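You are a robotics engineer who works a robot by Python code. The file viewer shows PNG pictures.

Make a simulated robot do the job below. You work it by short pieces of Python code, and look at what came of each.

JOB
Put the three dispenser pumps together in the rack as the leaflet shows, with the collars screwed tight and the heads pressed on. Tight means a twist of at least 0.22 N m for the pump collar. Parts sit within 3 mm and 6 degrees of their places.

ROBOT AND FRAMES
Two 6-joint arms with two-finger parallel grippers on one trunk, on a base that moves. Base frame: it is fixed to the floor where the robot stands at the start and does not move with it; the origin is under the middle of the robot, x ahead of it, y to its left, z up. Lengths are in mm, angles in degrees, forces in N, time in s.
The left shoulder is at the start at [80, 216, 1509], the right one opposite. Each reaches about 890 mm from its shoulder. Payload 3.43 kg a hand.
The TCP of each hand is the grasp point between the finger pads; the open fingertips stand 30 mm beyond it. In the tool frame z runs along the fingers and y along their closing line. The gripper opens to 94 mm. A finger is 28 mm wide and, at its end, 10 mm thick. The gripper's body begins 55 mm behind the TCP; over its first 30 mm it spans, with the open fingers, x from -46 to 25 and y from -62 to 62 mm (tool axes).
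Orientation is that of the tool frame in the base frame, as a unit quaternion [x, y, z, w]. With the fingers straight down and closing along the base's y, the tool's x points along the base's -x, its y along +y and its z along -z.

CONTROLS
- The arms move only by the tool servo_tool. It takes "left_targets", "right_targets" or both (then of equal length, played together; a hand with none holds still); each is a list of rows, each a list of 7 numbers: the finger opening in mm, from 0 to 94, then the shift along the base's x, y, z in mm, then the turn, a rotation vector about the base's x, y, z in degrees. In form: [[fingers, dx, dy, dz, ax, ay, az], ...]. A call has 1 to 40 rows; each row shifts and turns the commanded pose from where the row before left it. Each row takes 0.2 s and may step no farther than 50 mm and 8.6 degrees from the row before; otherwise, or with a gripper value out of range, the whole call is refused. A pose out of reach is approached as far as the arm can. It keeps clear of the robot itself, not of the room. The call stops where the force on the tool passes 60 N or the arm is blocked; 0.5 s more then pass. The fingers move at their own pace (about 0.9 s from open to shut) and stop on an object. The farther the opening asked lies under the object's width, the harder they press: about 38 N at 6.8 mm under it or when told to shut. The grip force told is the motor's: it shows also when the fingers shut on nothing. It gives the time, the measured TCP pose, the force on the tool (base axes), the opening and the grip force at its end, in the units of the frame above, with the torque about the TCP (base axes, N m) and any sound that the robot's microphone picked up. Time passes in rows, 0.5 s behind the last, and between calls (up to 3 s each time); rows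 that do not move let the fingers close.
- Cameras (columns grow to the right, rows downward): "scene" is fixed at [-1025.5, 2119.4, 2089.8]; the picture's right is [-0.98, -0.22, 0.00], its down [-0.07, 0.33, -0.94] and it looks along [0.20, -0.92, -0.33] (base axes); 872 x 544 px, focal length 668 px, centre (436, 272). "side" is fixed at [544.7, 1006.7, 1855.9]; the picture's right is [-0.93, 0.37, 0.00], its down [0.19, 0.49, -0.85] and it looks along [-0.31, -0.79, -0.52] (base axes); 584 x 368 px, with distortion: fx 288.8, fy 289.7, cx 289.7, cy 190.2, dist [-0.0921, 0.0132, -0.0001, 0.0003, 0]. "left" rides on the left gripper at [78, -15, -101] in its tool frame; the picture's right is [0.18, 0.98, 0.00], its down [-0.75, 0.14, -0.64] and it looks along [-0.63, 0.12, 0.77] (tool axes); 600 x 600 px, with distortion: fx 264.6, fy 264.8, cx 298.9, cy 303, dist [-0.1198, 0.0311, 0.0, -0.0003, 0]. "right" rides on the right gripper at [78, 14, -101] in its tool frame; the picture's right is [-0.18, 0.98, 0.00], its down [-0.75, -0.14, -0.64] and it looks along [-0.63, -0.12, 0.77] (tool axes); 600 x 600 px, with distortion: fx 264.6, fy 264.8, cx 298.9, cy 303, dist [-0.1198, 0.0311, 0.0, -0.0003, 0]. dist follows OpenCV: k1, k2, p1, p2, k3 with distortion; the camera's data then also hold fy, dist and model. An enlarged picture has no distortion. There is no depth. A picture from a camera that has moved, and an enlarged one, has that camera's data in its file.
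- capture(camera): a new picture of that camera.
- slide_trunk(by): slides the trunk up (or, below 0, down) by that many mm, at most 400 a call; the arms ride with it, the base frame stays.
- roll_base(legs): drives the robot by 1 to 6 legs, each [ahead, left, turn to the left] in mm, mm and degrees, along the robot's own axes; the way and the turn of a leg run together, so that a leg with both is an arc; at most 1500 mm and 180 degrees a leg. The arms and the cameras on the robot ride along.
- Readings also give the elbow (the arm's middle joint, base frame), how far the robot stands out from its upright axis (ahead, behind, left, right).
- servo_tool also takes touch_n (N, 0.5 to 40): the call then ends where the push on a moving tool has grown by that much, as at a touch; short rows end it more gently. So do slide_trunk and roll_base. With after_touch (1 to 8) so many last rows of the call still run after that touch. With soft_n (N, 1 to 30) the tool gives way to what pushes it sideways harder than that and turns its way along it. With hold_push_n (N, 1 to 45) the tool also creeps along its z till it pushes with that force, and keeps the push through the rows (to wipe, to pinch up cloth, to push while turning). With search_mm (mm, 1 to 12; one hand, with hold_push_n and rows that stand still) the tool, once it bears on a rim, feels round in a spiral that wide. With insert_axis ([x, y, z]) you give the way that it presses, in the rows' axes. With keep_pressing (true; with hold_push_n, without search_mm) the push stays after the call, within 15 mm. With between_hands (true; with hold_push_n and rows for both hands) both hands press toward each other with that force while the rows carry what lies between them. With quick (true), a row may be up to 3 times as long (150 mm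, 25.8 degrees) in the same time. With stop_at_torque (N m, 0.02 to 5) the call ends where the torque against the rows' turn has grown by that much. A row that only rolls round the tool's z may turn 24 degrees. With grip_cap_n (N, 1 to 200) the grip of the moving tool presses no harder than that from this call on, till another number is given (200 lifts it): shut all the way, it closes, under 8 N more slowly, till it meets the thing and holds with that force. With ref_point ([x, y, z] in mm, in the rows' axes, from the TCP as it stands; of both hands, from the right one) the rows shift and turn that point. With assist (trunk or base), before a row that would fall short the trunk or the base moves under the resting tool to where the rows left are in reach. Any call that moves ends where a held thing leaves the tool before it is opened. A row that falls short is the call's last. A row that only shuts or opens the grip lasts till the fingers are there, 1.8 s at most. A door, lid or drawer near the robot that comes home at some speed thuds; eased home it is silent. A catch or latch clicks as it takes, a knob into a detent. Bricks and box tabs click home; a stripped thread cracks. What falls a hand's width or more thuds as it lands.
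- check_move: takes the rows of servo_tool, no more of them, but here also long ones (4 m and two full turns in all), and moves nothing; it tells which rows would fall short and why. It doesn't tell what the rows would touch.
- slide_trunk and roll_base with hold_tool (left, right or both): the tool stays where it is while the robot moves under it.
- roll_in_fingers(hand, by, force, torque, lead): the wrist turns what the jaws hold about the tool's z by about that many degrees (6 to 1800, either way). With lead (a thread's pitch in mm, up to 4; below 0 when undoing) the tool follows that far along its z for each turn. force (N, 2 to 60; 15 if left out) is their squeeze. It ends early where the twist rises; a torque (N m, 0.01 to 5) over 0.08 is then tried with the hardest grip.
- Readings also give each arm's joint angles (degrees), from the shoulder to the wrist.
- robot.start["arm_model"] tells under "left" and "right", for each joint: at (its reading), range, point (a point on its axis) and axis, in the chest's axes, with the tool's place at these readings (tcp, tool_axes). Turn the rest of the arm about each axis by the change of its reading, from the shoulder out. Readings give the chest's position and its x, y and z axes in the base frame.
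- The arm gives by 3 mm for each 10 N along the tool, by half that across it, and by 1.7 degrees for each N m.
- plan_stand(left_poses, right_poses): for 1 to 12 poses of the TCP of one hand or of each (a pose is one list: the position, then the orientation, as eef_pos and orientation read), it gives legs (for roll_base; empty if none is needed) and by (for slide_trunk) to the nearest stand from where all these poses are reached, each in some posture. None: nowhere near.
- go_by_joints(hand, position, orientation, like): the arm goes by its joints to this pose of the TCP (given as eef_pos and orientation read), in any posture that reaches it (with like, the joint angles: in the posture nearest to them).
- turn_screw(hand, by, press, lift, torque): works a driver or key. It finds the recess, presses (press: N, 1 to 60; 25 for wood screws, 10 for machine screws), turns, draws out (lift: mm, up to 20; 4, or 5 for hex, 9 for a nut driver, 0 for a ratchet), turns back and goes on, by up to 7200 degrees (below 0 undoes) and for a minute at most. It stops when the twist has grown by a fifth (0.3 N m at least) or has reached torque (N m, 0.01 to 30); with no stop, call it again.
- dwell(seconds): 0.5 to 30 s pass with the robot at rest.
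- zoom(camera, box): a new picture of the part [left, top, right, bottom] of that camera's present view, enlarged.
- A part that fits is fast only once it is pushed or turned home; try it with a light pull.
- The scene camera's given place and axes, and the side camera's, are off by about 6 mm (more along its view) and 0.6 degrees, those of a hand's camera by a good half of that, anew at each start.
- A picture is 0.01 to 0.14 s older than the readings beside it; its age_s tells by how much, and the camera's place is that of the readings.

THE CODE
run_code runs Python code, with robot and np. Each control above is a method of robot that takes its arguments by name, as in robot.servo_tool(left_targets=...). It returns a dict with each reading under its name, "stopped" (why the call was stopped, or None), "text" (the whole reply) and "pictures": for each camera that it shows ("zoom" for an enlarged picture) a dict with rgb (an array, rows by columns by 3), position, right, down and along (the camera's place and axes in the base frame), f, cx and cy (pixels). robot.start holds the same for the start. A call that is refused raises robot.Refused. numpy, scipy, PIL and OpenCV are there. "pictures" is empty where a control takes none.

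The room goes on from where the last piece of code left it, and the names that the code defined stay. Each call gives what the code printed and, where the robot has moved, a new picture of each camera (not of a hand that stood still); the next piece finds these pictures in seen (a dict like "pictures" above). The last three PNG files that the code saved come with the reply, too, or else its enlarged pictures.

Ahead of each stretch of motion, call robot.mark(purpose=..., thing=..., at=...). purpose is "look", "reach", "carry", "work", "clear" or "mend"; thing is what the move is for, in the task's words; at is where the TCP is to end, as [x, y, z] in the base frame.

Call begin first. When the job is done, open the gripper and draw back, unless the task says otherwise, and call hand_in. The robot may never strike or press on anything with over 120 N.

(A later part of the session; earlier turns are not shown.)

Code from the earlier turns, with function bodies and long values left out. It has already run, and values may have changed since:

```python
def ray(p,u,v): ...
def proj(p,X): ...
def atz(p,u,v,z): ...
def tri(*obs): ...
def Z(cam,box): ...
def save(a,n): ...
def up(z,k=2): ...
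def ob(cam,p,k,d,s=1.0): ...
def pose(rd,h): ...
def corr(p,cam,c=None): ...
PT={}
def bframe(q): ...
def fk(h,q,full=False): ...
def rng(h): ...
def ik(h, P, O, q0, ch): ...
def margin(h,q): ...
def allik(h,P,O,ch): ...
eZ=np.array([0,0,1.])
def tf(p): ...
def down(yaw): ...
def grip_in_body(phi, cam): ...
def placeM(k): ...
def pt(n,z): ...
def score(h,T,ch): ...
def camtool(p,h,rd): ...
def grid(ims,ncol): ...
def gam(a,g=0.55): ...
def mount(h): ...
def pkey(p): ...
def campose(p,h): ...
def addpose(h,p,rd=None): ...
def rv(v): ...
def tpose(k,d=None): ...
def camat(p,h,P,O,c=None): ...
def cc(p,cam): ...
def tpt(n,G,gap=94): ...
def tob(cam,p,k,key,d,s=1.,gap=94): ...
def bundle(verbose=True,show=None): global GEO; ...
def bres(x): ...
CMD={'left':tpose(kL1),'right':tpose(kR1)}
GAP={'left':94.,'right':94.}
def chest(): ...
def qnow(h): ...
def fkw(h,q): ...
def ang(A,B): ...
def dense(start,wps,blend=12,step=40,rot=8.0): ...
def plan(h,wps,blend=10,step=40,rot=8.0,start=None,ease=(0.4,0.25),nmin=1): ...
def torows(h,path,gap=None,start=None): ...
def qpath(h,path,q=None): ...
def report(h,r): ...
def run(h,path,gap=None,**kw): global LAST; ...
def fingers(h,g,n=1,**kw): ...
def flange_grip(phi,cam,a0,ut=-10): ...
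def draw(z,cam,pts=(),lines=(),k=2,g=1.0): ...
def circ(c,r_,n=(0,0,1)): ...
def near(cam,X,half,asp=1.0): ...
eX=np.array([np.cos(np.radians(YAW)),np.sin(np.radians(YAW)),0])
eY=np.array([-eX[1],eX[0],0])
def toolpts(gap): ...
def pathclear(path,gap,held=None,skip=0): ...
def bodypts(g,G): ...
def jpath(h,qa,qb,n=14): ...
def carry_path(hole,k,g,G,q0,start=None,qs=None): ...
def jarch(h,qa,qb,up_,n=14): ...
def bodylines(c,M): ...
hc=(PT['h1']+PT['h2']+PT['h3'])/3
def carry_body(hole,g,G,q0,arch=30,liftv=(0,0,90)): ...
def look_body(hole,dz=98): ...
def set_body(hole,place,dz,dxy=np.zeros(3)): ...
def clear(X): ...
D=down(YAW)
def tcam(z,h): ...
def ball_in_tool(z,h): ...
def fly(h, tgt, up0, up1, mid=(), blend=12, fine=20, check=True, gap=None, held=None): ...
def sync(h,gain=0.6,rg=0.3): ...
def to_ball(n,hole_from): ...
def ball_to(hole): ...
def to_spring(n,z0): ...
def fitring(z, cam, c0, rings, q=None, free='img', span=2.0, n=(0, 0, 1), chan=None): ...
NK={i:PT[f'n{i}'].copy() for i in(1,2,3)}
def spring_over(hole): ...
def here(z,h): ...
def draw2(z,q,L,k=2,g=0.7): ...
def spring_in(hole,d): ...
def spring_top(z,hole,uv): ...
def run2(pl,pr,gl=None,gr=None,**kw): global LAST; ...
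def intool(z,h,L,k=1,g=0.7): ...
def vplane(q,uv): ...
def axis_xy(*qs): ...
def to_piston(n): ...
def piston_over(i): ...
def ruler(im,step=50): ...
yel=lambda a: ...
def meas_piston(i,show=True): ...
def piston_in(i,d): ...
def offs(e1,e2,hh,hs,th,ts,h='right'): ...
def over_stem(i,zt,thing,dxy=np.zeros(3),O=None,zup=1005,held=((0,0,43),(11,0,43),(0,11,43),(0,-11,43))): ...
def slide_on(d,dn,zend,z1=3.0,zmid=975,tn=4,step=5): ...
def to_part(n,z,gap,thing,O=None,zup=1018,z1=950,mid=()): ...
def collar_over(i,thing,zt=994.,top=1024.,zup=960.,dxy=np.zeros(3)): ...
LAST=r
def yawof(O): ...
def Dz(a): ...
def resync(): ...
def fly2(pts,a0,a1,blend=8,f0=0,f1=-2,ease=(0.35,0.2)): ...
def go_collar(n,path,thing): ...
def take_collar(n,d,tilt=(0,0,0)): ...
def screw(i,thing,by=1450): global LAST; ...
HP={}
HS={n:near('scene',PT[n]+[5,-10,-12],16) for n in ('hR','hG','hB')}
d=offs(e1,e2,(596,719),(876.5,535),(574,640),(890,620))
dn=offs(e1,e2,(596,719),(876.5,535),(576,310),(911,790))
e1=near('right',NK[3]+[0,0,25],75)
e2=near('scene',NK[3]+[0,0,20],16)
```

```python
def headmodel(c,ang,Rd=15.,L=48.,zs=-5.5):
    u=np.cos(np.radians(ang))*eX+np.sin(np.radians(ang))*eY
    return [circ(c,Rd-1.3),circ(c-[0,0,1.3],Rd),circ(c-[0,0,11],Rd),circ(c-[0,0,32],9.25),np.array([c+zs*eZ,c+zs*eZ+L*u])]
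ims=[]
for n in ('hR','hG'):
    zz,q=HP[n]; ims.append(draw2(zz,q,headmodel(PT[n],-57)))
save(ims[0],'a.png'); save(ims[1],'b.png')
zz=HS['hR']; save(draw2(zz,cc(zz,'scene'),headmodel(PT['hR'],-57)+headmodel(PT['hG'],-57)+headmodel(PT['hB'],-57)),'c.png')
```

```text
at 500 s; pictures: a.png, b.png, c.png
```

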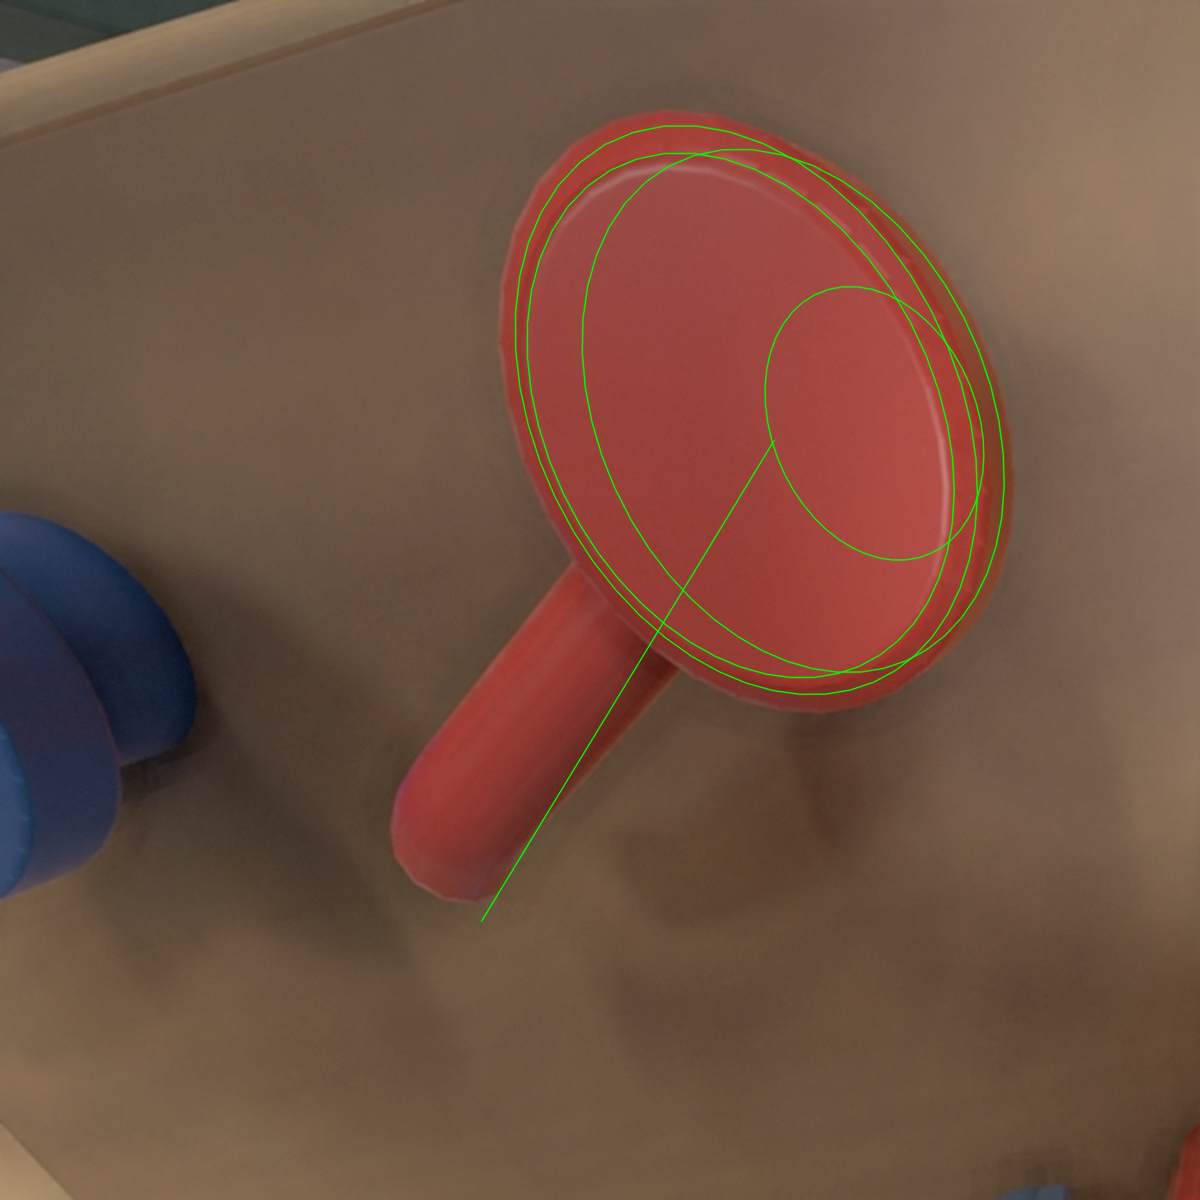

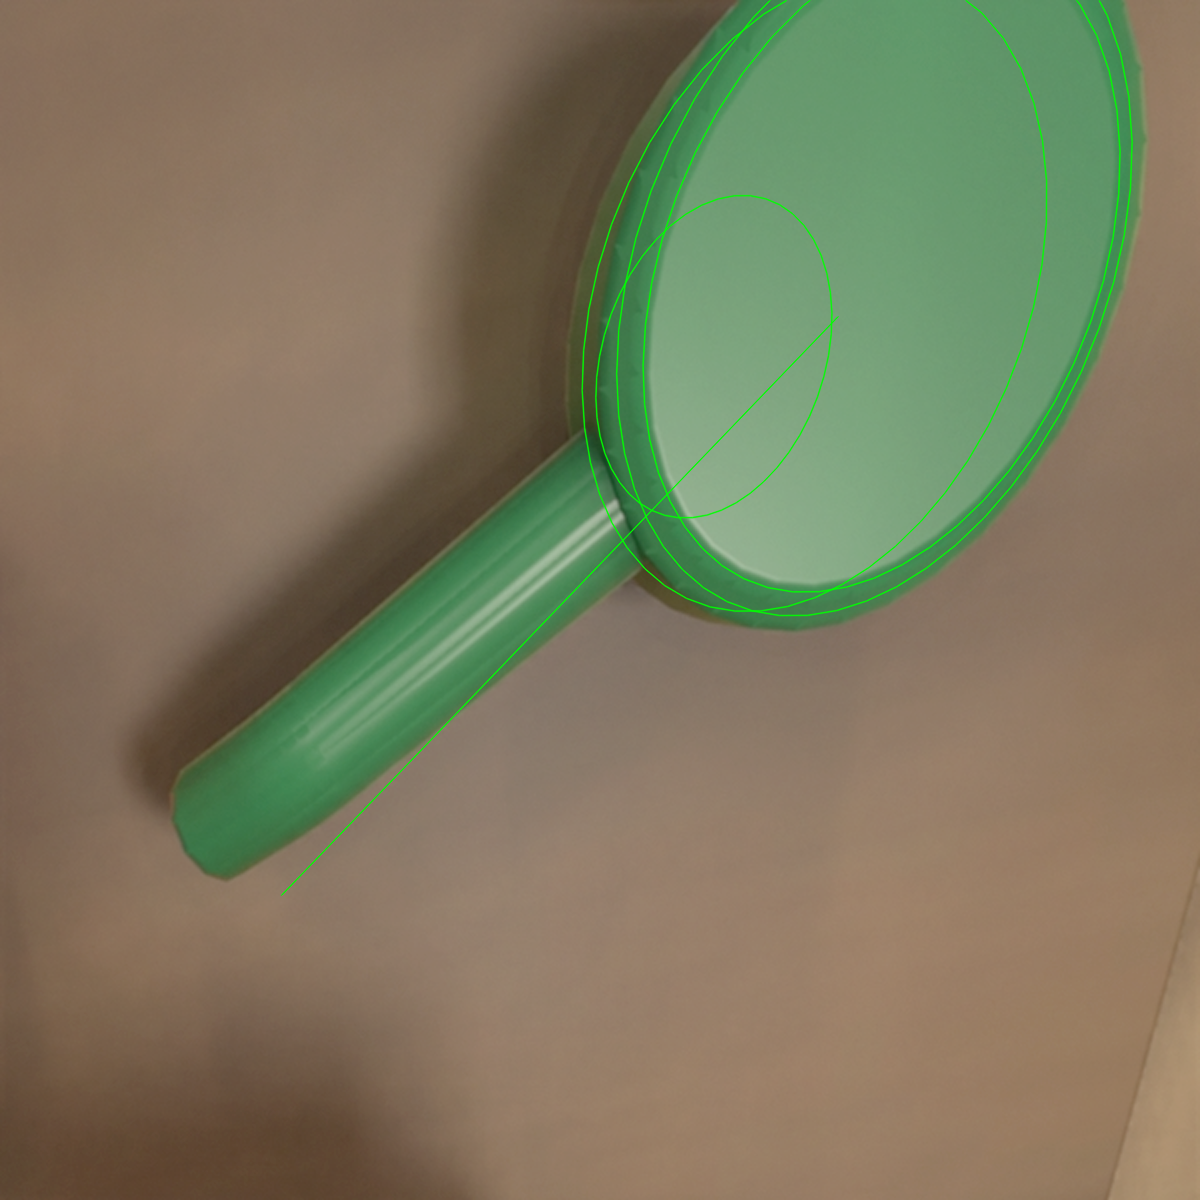

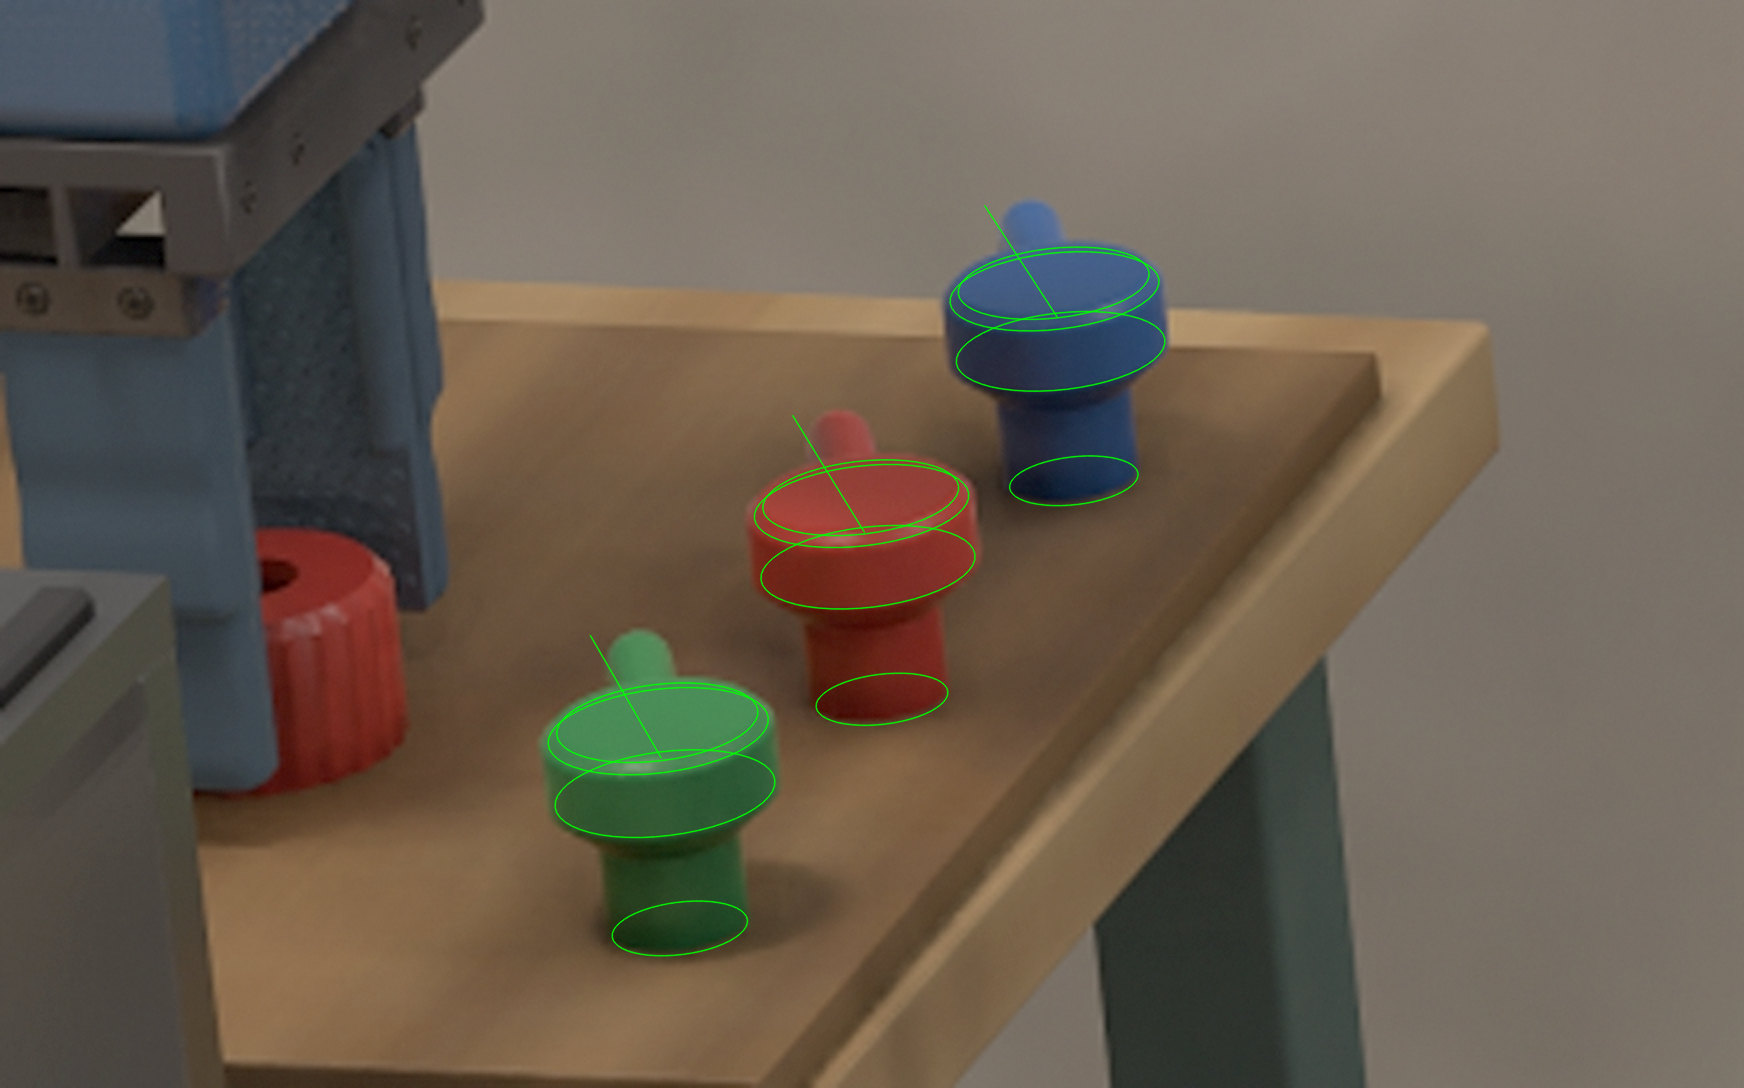

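```python
def rang(v): return np.degrees(np.arctan2(v@eY,v@eX))
for n,pts in (('hG',[(611,500),(470,622),(330,741)]),('hR',[(628,618),(550,712),(475,805)])):
    zz,q=HP[n]
    for zs in (-5,-7,-9):
        X=[atz(q,u/2,v/2,PT[n][2]+zs) for u,v in pts]
        print(n,zs,[ (round(rang(x-PT[n]),1),round(np.linalg.norm((x-PT[n])[:2]),1)) for x in X],round(rang(X[-1]-X[0]),1))
q=cc(HS['hR'],'scene')
for n,uv in (('hB',(1031,232)),('hR',(841,441)),('hG',(640,661))):
    x=atz(q,uv[0]/2,uv[1]/2,PT[n][2]-7); print(n,rang(x-PT[n]),np.linalg.norm((x-PT[n])[:2]))
lf=near('scene',hc+250*eX-110*eY+[0,0,10],45); save(gam(up(lf),0.8),'a.png')
lf=robot.capture(camera='left')['pictures']['left']; save(gam(up(lf),0.8),'b.png')
```

```text
hG -5 [(np.float64(-66.1), np.float64(15.7)), (np.float64(-65.1), np.float64(26.7)), (np.float64(-64.8), np.float64(38.8))] -64.0
hG -7 [(np.float64(-65.2), np.float64(15.3)), (np.float64(-64.6), np.float64(26.5)), (np.float64(-64.5), np.float64(38.8))] -64.0
hG -9 [(np.float64(-64.4), np.float64(14.9)), (np.float64(-64.1), np.float64(26.3)), (np.float64(-64.1), np.float64(38.7))] -64.0
hR -5 [(np.float64(-63.2), np.float64(17.4)), (np.float64(-63.3), np.float64(27.9)), (np.float64(-63.3), np.float64(39.0))] -63.4
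hR -7 [(np.float64(-64.3), np.float64(18.3)), (np.float64(-64.1), np.float64(28.9)), (np.float64(-63.8), np.float64(40.3))] -63.4
hR -9 [(np.float64(-65.4), np.float64(19.2)), (np.float64(-64.8), np.float64(30.0)), (np.float64(-64.3), np.float64(41.5))] -63.4
hB -63.81709920785676 38.41571973237281
hR -64.17824583748757 39.03802877973569
hG -64.30447051522272 39.352278566461806
at 500 s; pictures: a.png, b.png
```

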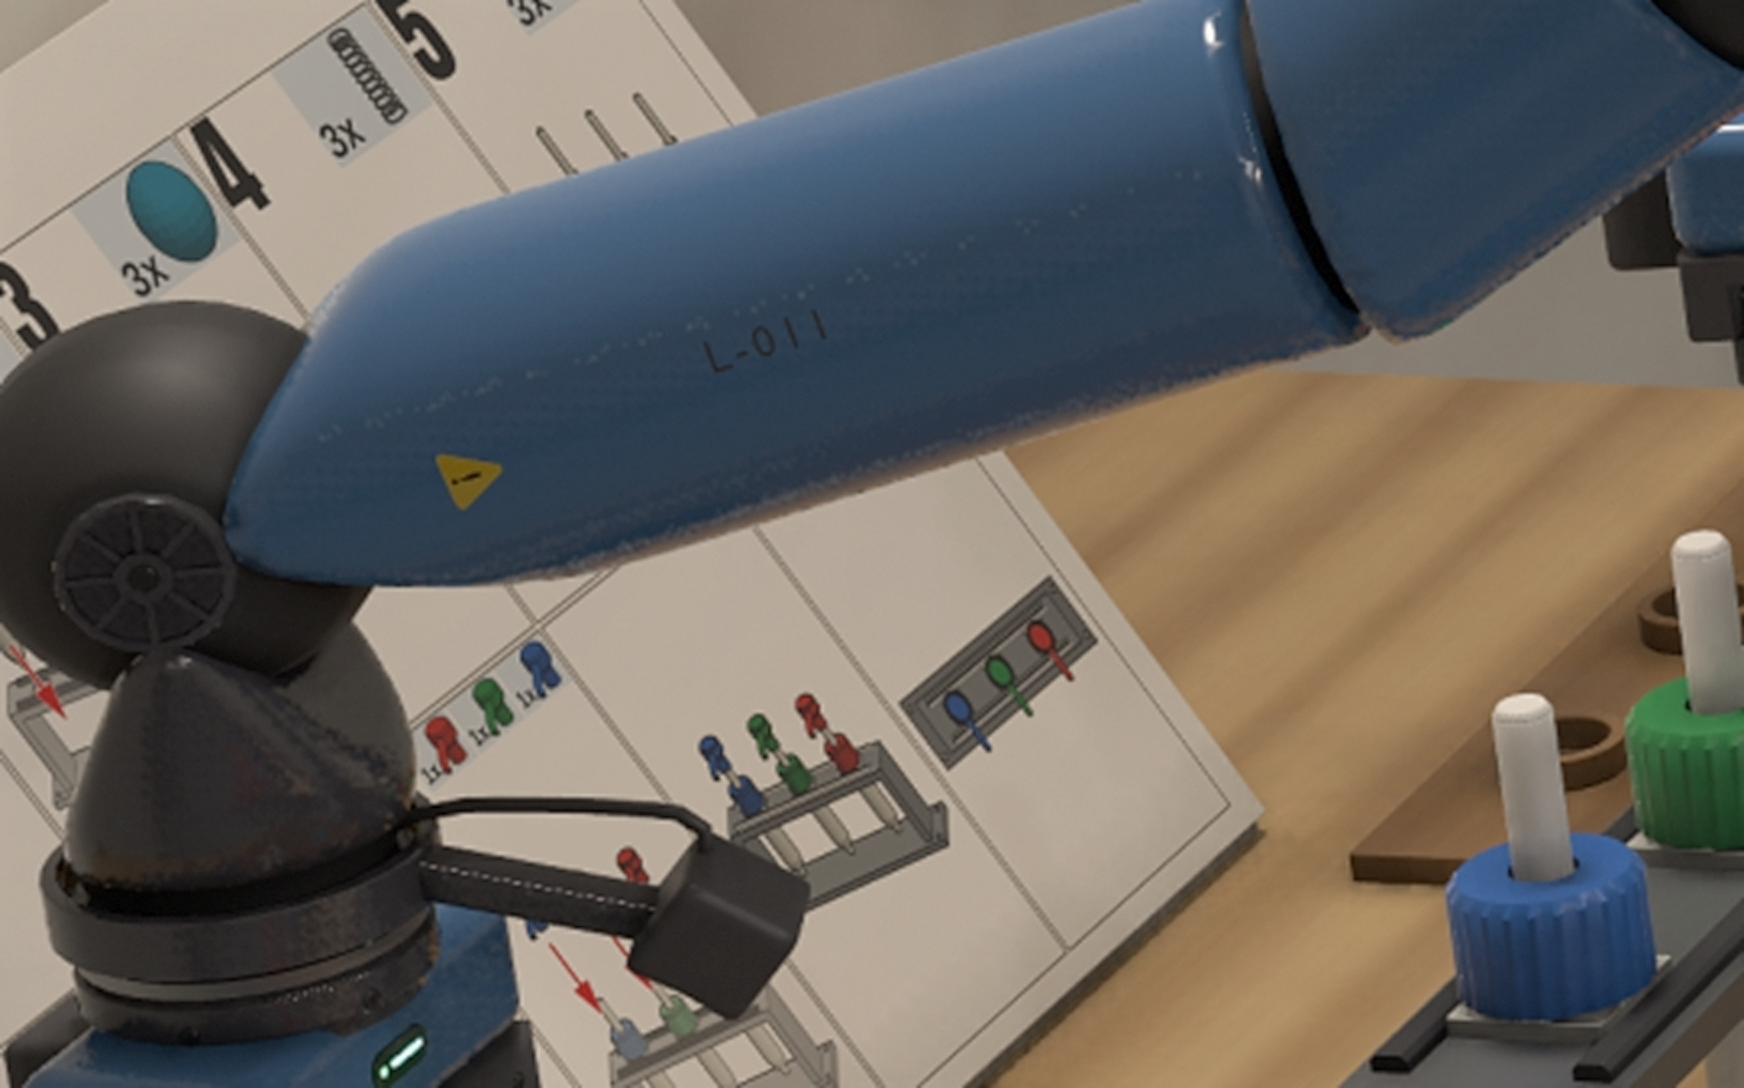

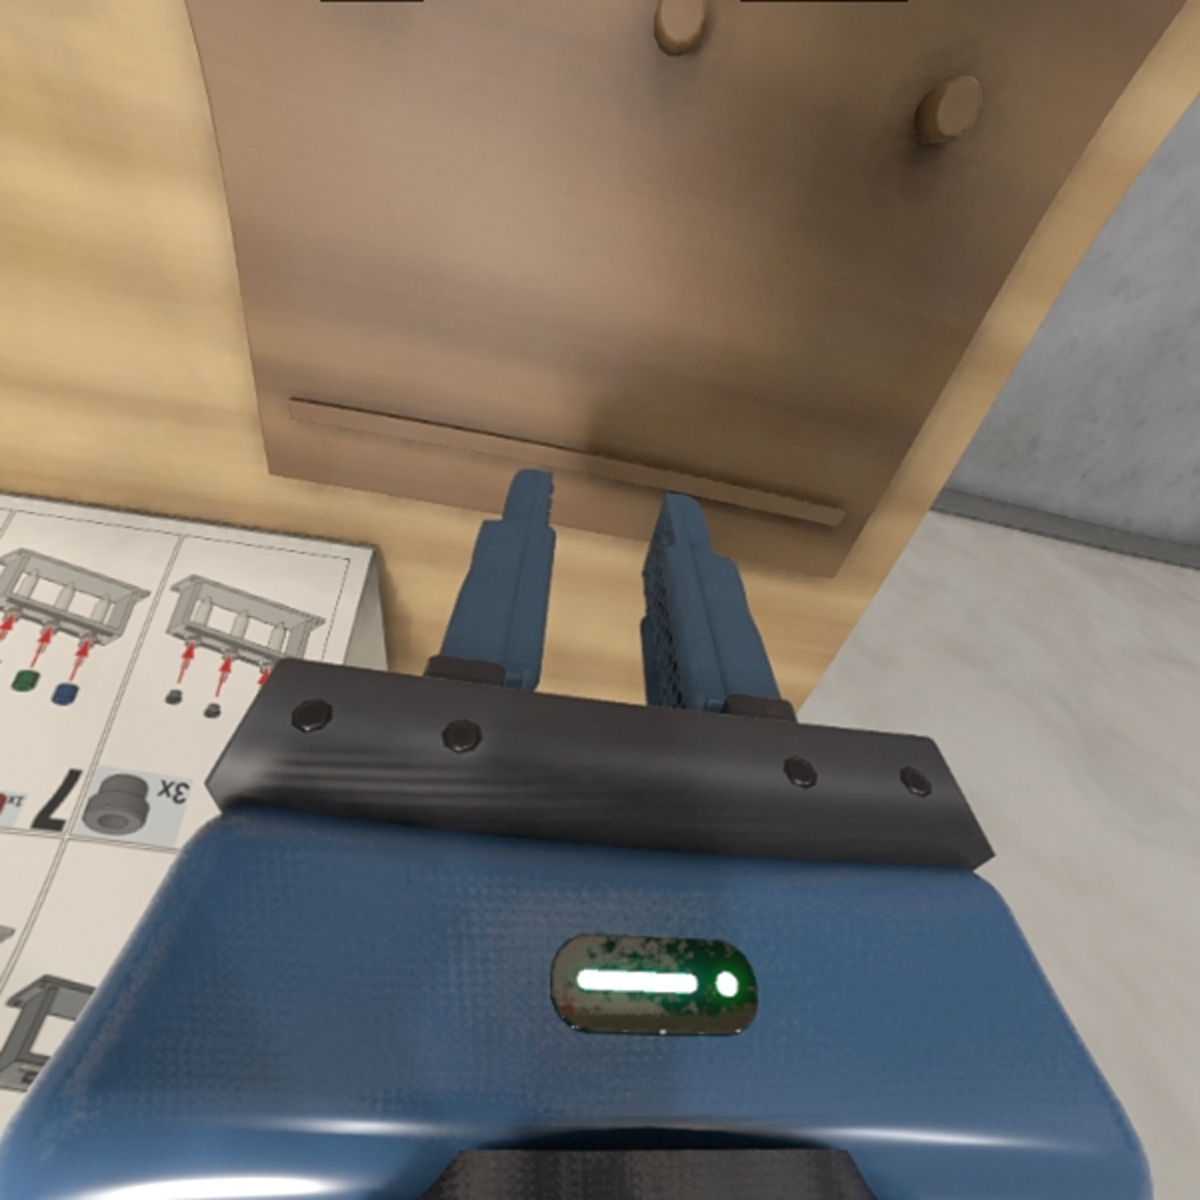

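```python
SA=-64.1; AP=SA+180
a0=yawof(CMD['right'][1]); P0=CMD['right'][0]
CMD['right']=(P0,rv(np.array([0.0,0.45,0]))@CMD['right'][1]); n='hG'
path=fly2([np.r_[P0[:2],1014],np.r_[(NK[3]-5*eX-70*eY)[:2],1012],np.r_[PT[n][:2],945],np.r_[PT[n][:2],905],np.r_[PT[n][:2],853]],a0,AP)
pc=pathclear(path[:-3],58,skip=4); print(np.array([p for p,o in path[:7]])-P0,pc); assert min(v[0] for v in pc.values())>=5
def headL(c,u,n=(0,0,1)):
    n=np.array(n,float)
    return [circ(c,13.5),circ(c-2*n,16),np.array([c-7*n,c-7*n+42*u])]
def go_head(n,path,thing):
    robot.mark(purpose='reach',thing=thing,at=list(map(float,path[-1][0])))
    r=run('right',path,[GAP['right']]*5+[48]*(len(path)-5)); sync('right',0.3,0)
    z=near('right',PT[n]+14*(np.cos(np.radians(SA))*eX+np.sin(np.radians(SA))*eY),110); q=here(z,'right')
    c,uv,s=fitring(z,'right',PT[n],[(13.5,0,0),(16,-2,0)],q=q,span=3); d=c-CMD['right'][0]; d[2]=0; print(c,d,s)
    save(draw2(z,q,headL(c,CMD['right'][1][:,0])),'a.png')
    return d,z
d,z=go_head('hG',path,'green head')
```

```text
17 rows; margin 6.3 every row is in reach
[[  0.     0.     7.84]
 [  0.     0.    23.52]
 [  0.     0.    45.92]
 [  0.13  -2.79  65.45]
 [  1.13 -24.1   65.9 ]
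 [  2.18 -46.47  65.25]
 [  2.5  -68.33  63.61]] {'table': (63, 13), 'rack': (60, 13), 'top1': (141, 4), 'top2': (57, 4), 'top3': (7, 4), 'leaf': (227, 13)}
right t 504.0 stop: None | pos [ 455.1 -395.8  852.9] err [ 0.66  1.08 -0.1 ] rot err [ 0.05  0.1  -0.24] F [0.4, -0.5, -0.1] T [-0.03, -0.01, -0.01] gap 47.6 grip 0.1 chest z 1508.4
    ["right joints allow a turn about the tool's z of: [270.0, -70.0]"]
   sync [ 0.7   0.54 -0.  ] [-0.06  0.08 -0.19]
[ 453.41 -396.95  838.78] [-1.24 -0.24  0.  ] 0.4315527133683277
at 504 s; pictures: scene, right, side, a.png
```

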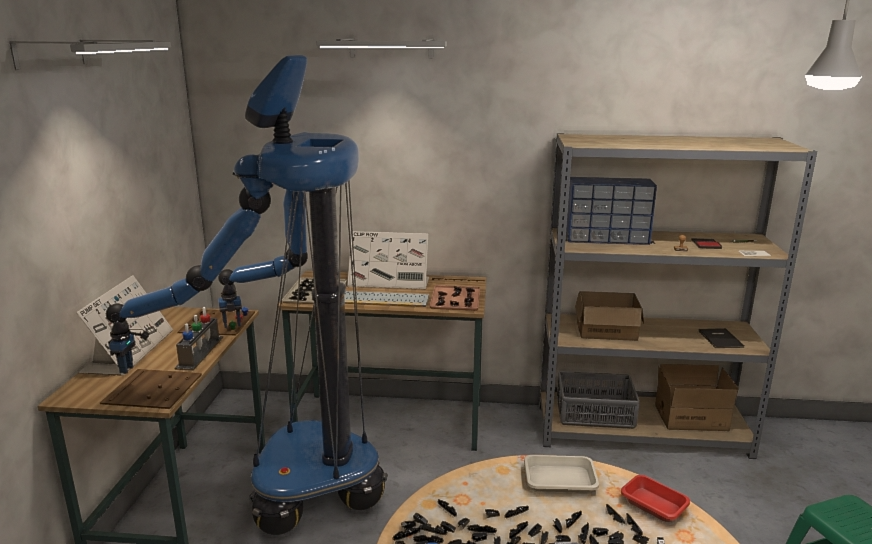

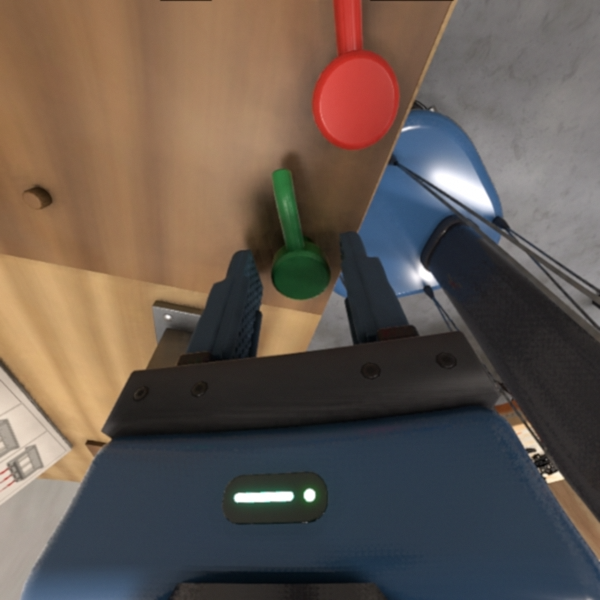

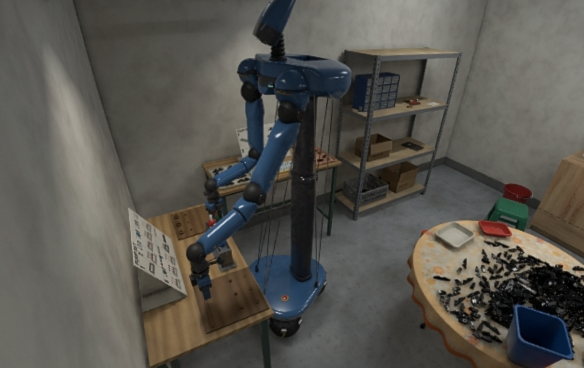

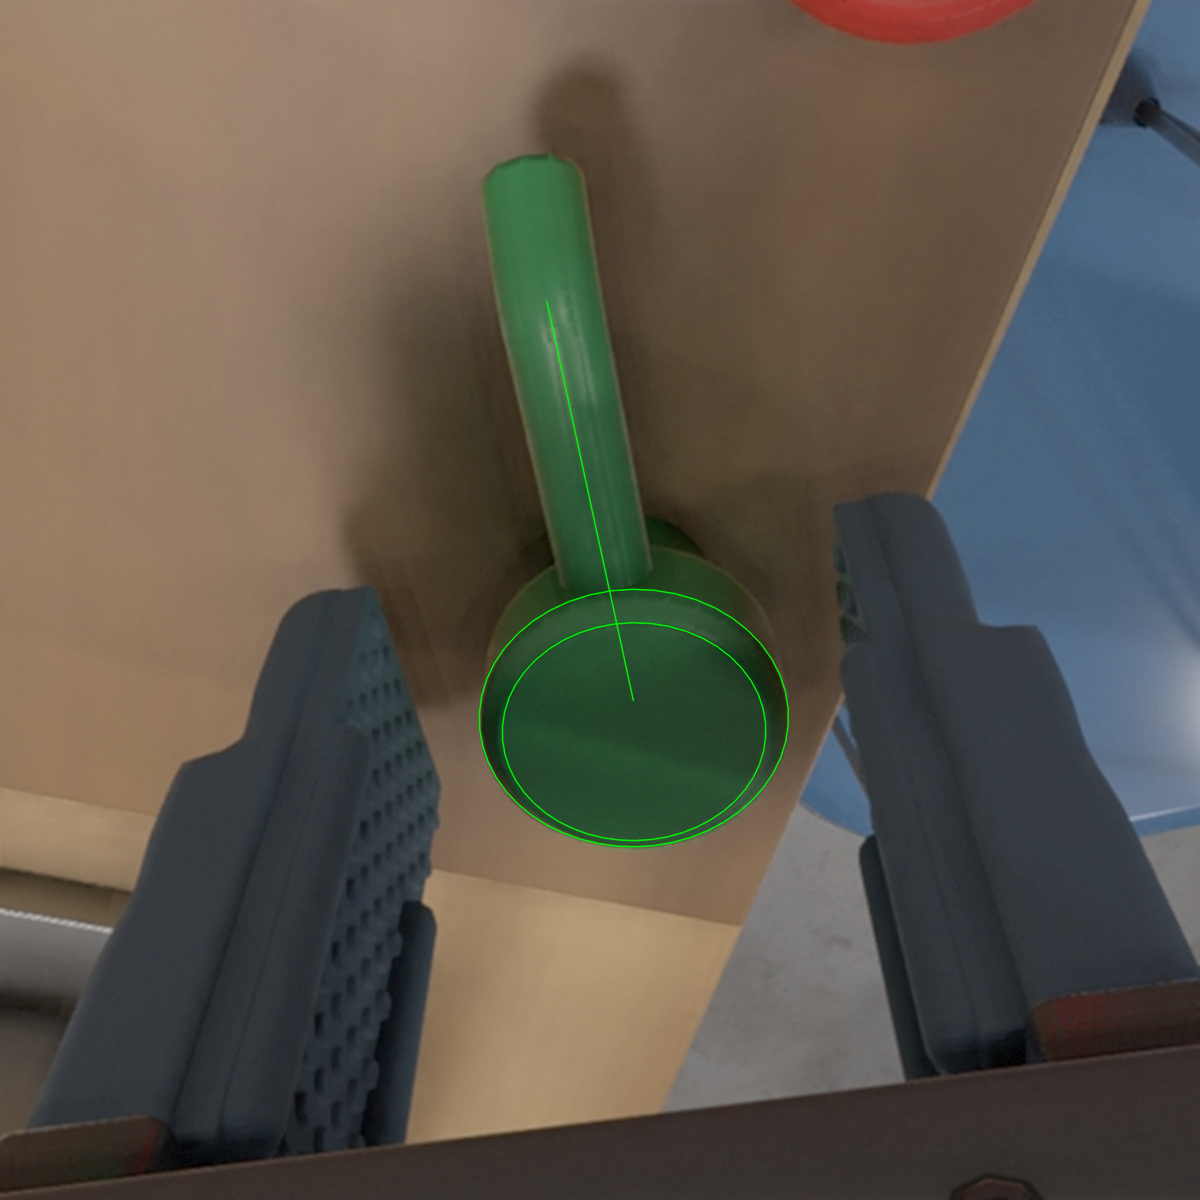

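```python
def take_head(n,d):
    O=CMD['right'][1]; P=np.r_[PT[n][:2],CMD['right'][0][2]]; CMD['right']=(P-d,O)
    r=run('right',[(P,O)]*4,24.5)
    z=near('right',P-[0,0,14]+14*O[:,0],110); q=tcam(z,'right')
    save(draw2(z,q,headL(np.array([0,0,14.]),np.array([1.,0,0]),(0,0,-1))),'a.png')
    return z
zh=take_head('hG',d)
s2=near('scene',PT['hG']-[0,0,10],16); save(gam(up(s2),0.7),'b.png')
```

```text
right t 505.5 stop: None | pos [ 454.9 -397.7  853.1] err [ 0.46 -0.82  0.1 ] rot err [ 0.05  0.1  -0.24] F [0.1, -0.3, 1.0] T [-0.02, -0.03, 0.02] gap 30.2 grip 36.5 chest z 1508.4
    ["right joints allow a turn about the tool's z of: [270.0, -70.0]"]
at 506 s; pictures: scene, right, side, a.png, b.png
```

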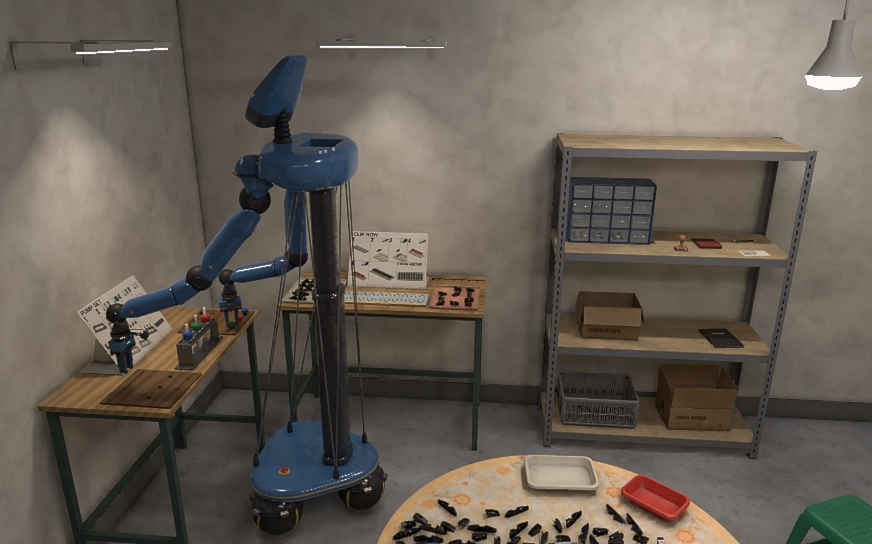

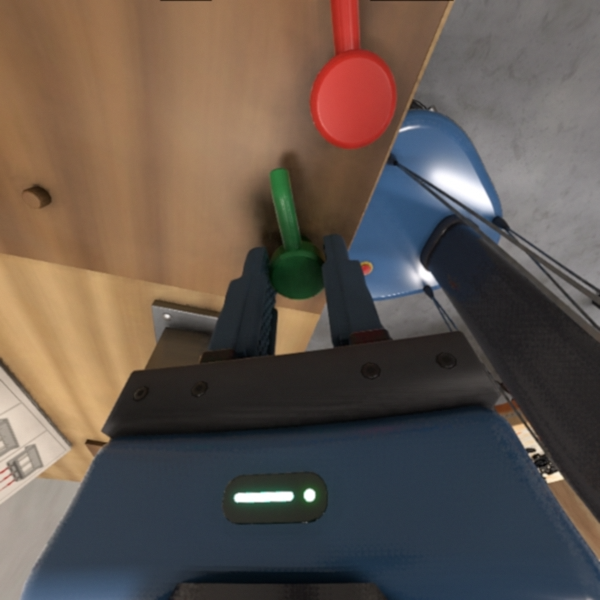

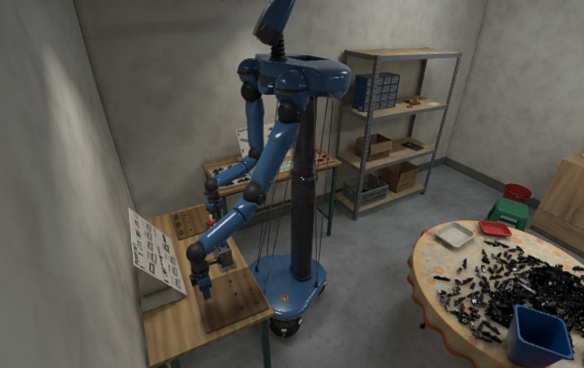

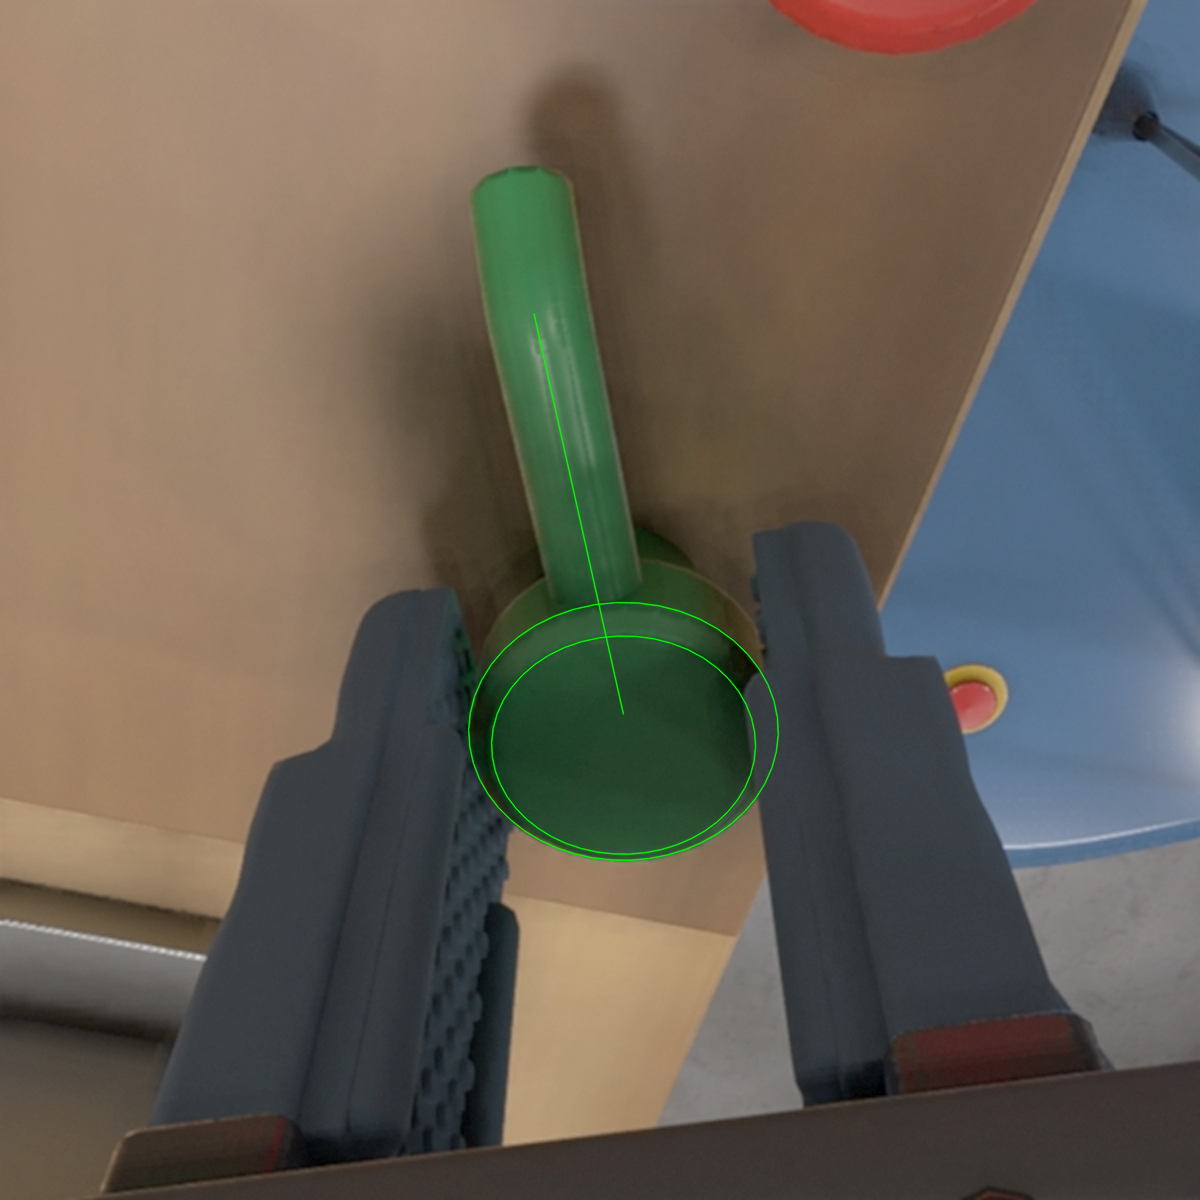

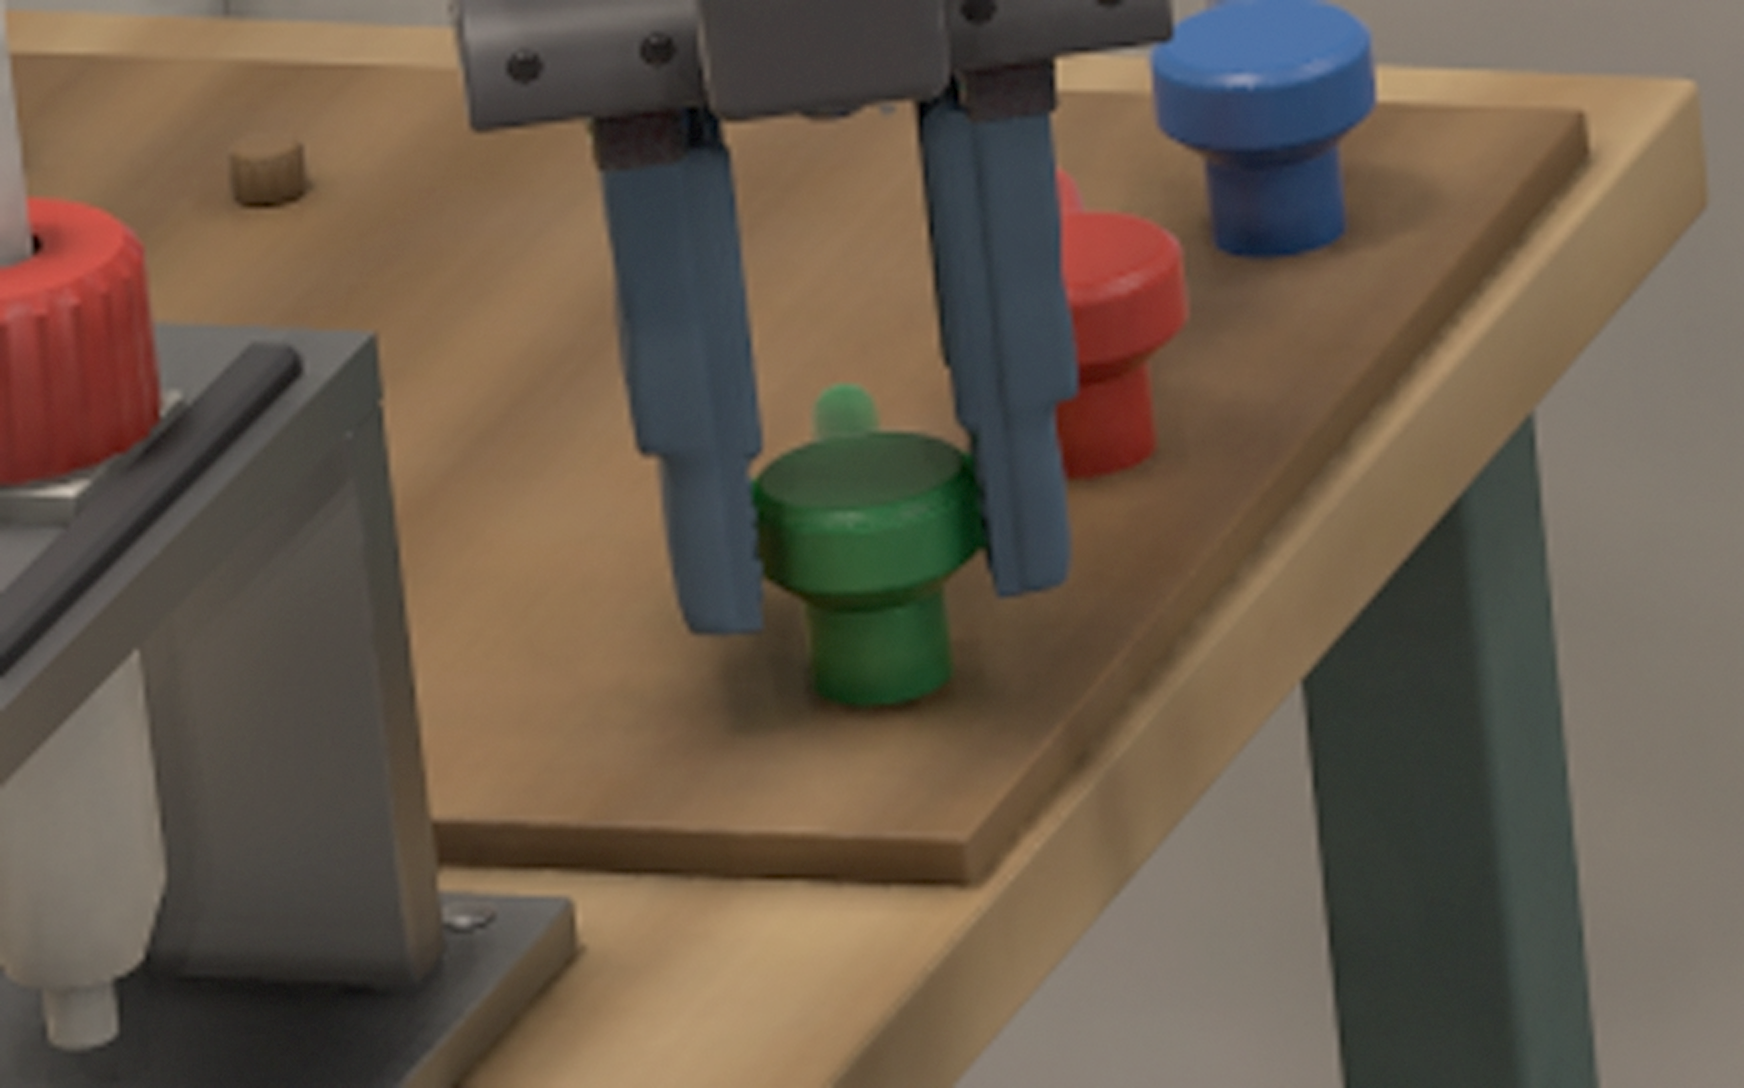

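```python
HELD=np.array([[9.5*np.cos(a),9.5*np.sin(a),46.5] for a in np.arange(8)*np.pi/4]+[[54,0,32],[40,0,26]])
def head_path(i,mids,zt=1022.,top=1028.,dxy=np.zeros(3)):
    P0=CMD['right'][0]
    pts=[np.r_[P0[:2],915]]+mids+[np.r_[NK[i][:2],top]+dxy,np.r_[NK[i][:2],zt]+dxy]
    path=fly2(pts,AP,0,blend=8,f0=1,f1=-2)
    pc=pathclear(path[:-3],GAP['right']+6,HELD,skip=3); print(np.array([p for p,o in path[:3]])-P0,pc)
    return path,pc
def rk(x,y,z): return np.r_[(hc+x*eX+y*eY)[:2],z]
path,pc=head_path(2,[rk(-10,-175,1005),rk(25,-110,1028),rk(25,-50,1028)])
print(np.array([np.r_[(p-hc)@eX,(p-hc)@eY,p[2],yawof(o)] for p,o in path]))
```

```text
19 rows; margin 5.4 every row is in reach
[[ 0.    0.   13.92]
 [ 0.    0.   41.75]
 [ 4.35  6.54 72.06]] {'table': (88, 3), 'rack': (53, 5), 'top1': (67, 15), 'top2': (5, 15), 'top3': (5, 11), 'leaf': (245, 11)}
[[ -55.74 -228.37  866.92  115.9 ]
 [ -55.74 -228.37  894.75  115.9 ]
 [ -50.62 -222.41  925.06  111.08]
 [ -42.19 -212.56  941.67  103.13]
 [ -33.75 -202.71  958.27   95.17]
 [ -25.31 -192.87  974.87   87.22]
 [ -16.88 -183.02  991.47   79.27]
 [  -8.21 -171.57 1005.96   71.32]
 [   1.3  -154.02 1012.42   63.36]
 [  10.83 -136.31 1018.69   55.41]
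 [  20.36 -118.6  1024.95   47.46]
 [  25.    -99.17 1028.     39.51]
 [  25.    -78.1  1028.     31.55]
 [  24.96  -57.05 1028.     23.6 ]
 [  18.84  -37.4  1028.     15.65]
 [  11.45  -22.26 1028.      9.29]
 [   5.9   -10.9  1027.99    4.51]
 [   2.2    -3.33 1027.1     1.33]
 [   0.65   -0.16 1022.      0.  ]]
at 506 s; pictures: scene, side
```

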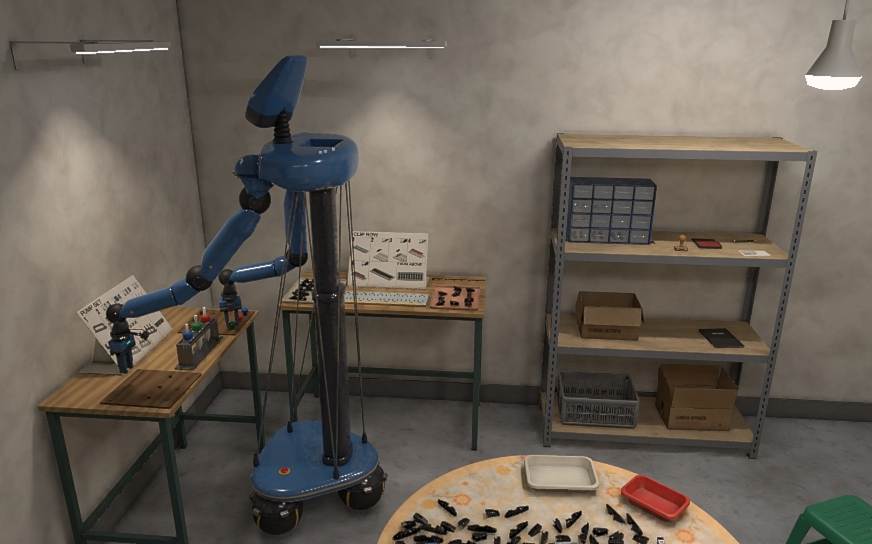

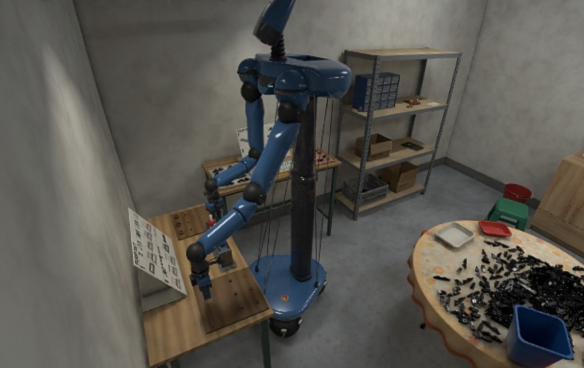

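```python
def carry_head(i,path,thing):
    robot.mark(purpose='carry',thing=f'{thing} to pump {i} from the left',at=[float(NK[i][0]),float(NK[i][1]),1015.])
    r=run('right',path)
    return look_head(i)
def look_head(i,dz=45):
    e1=near('right',NK[i]+[0,0,dz+5],75); e2=near('scene',NK[i]+[0,0,dz],16)
    save(gam(up(e1),0.7),'a.png'); save(gam(up(e2),0.7),'b.png')
    return e1,e2
e1,e2=carry_head(2,path,'green head')
```

```text
right t 509.8 stop: None | pos [ 482.5 -163.1 1021. ] err [-0.3   0.41 -1.  ] rot err [0.66 0.5  0.05] F [1.1, 1.0, -0.7] T [0.01, 0.02, -0.01] gap 30.2 grip 37.0 chest z 1508.4
    ["right joints allow a turn about the tool's z of: [130.0, -210.0]"]
at 510 s; pictures: scene, right, side, a.png, b.png
```

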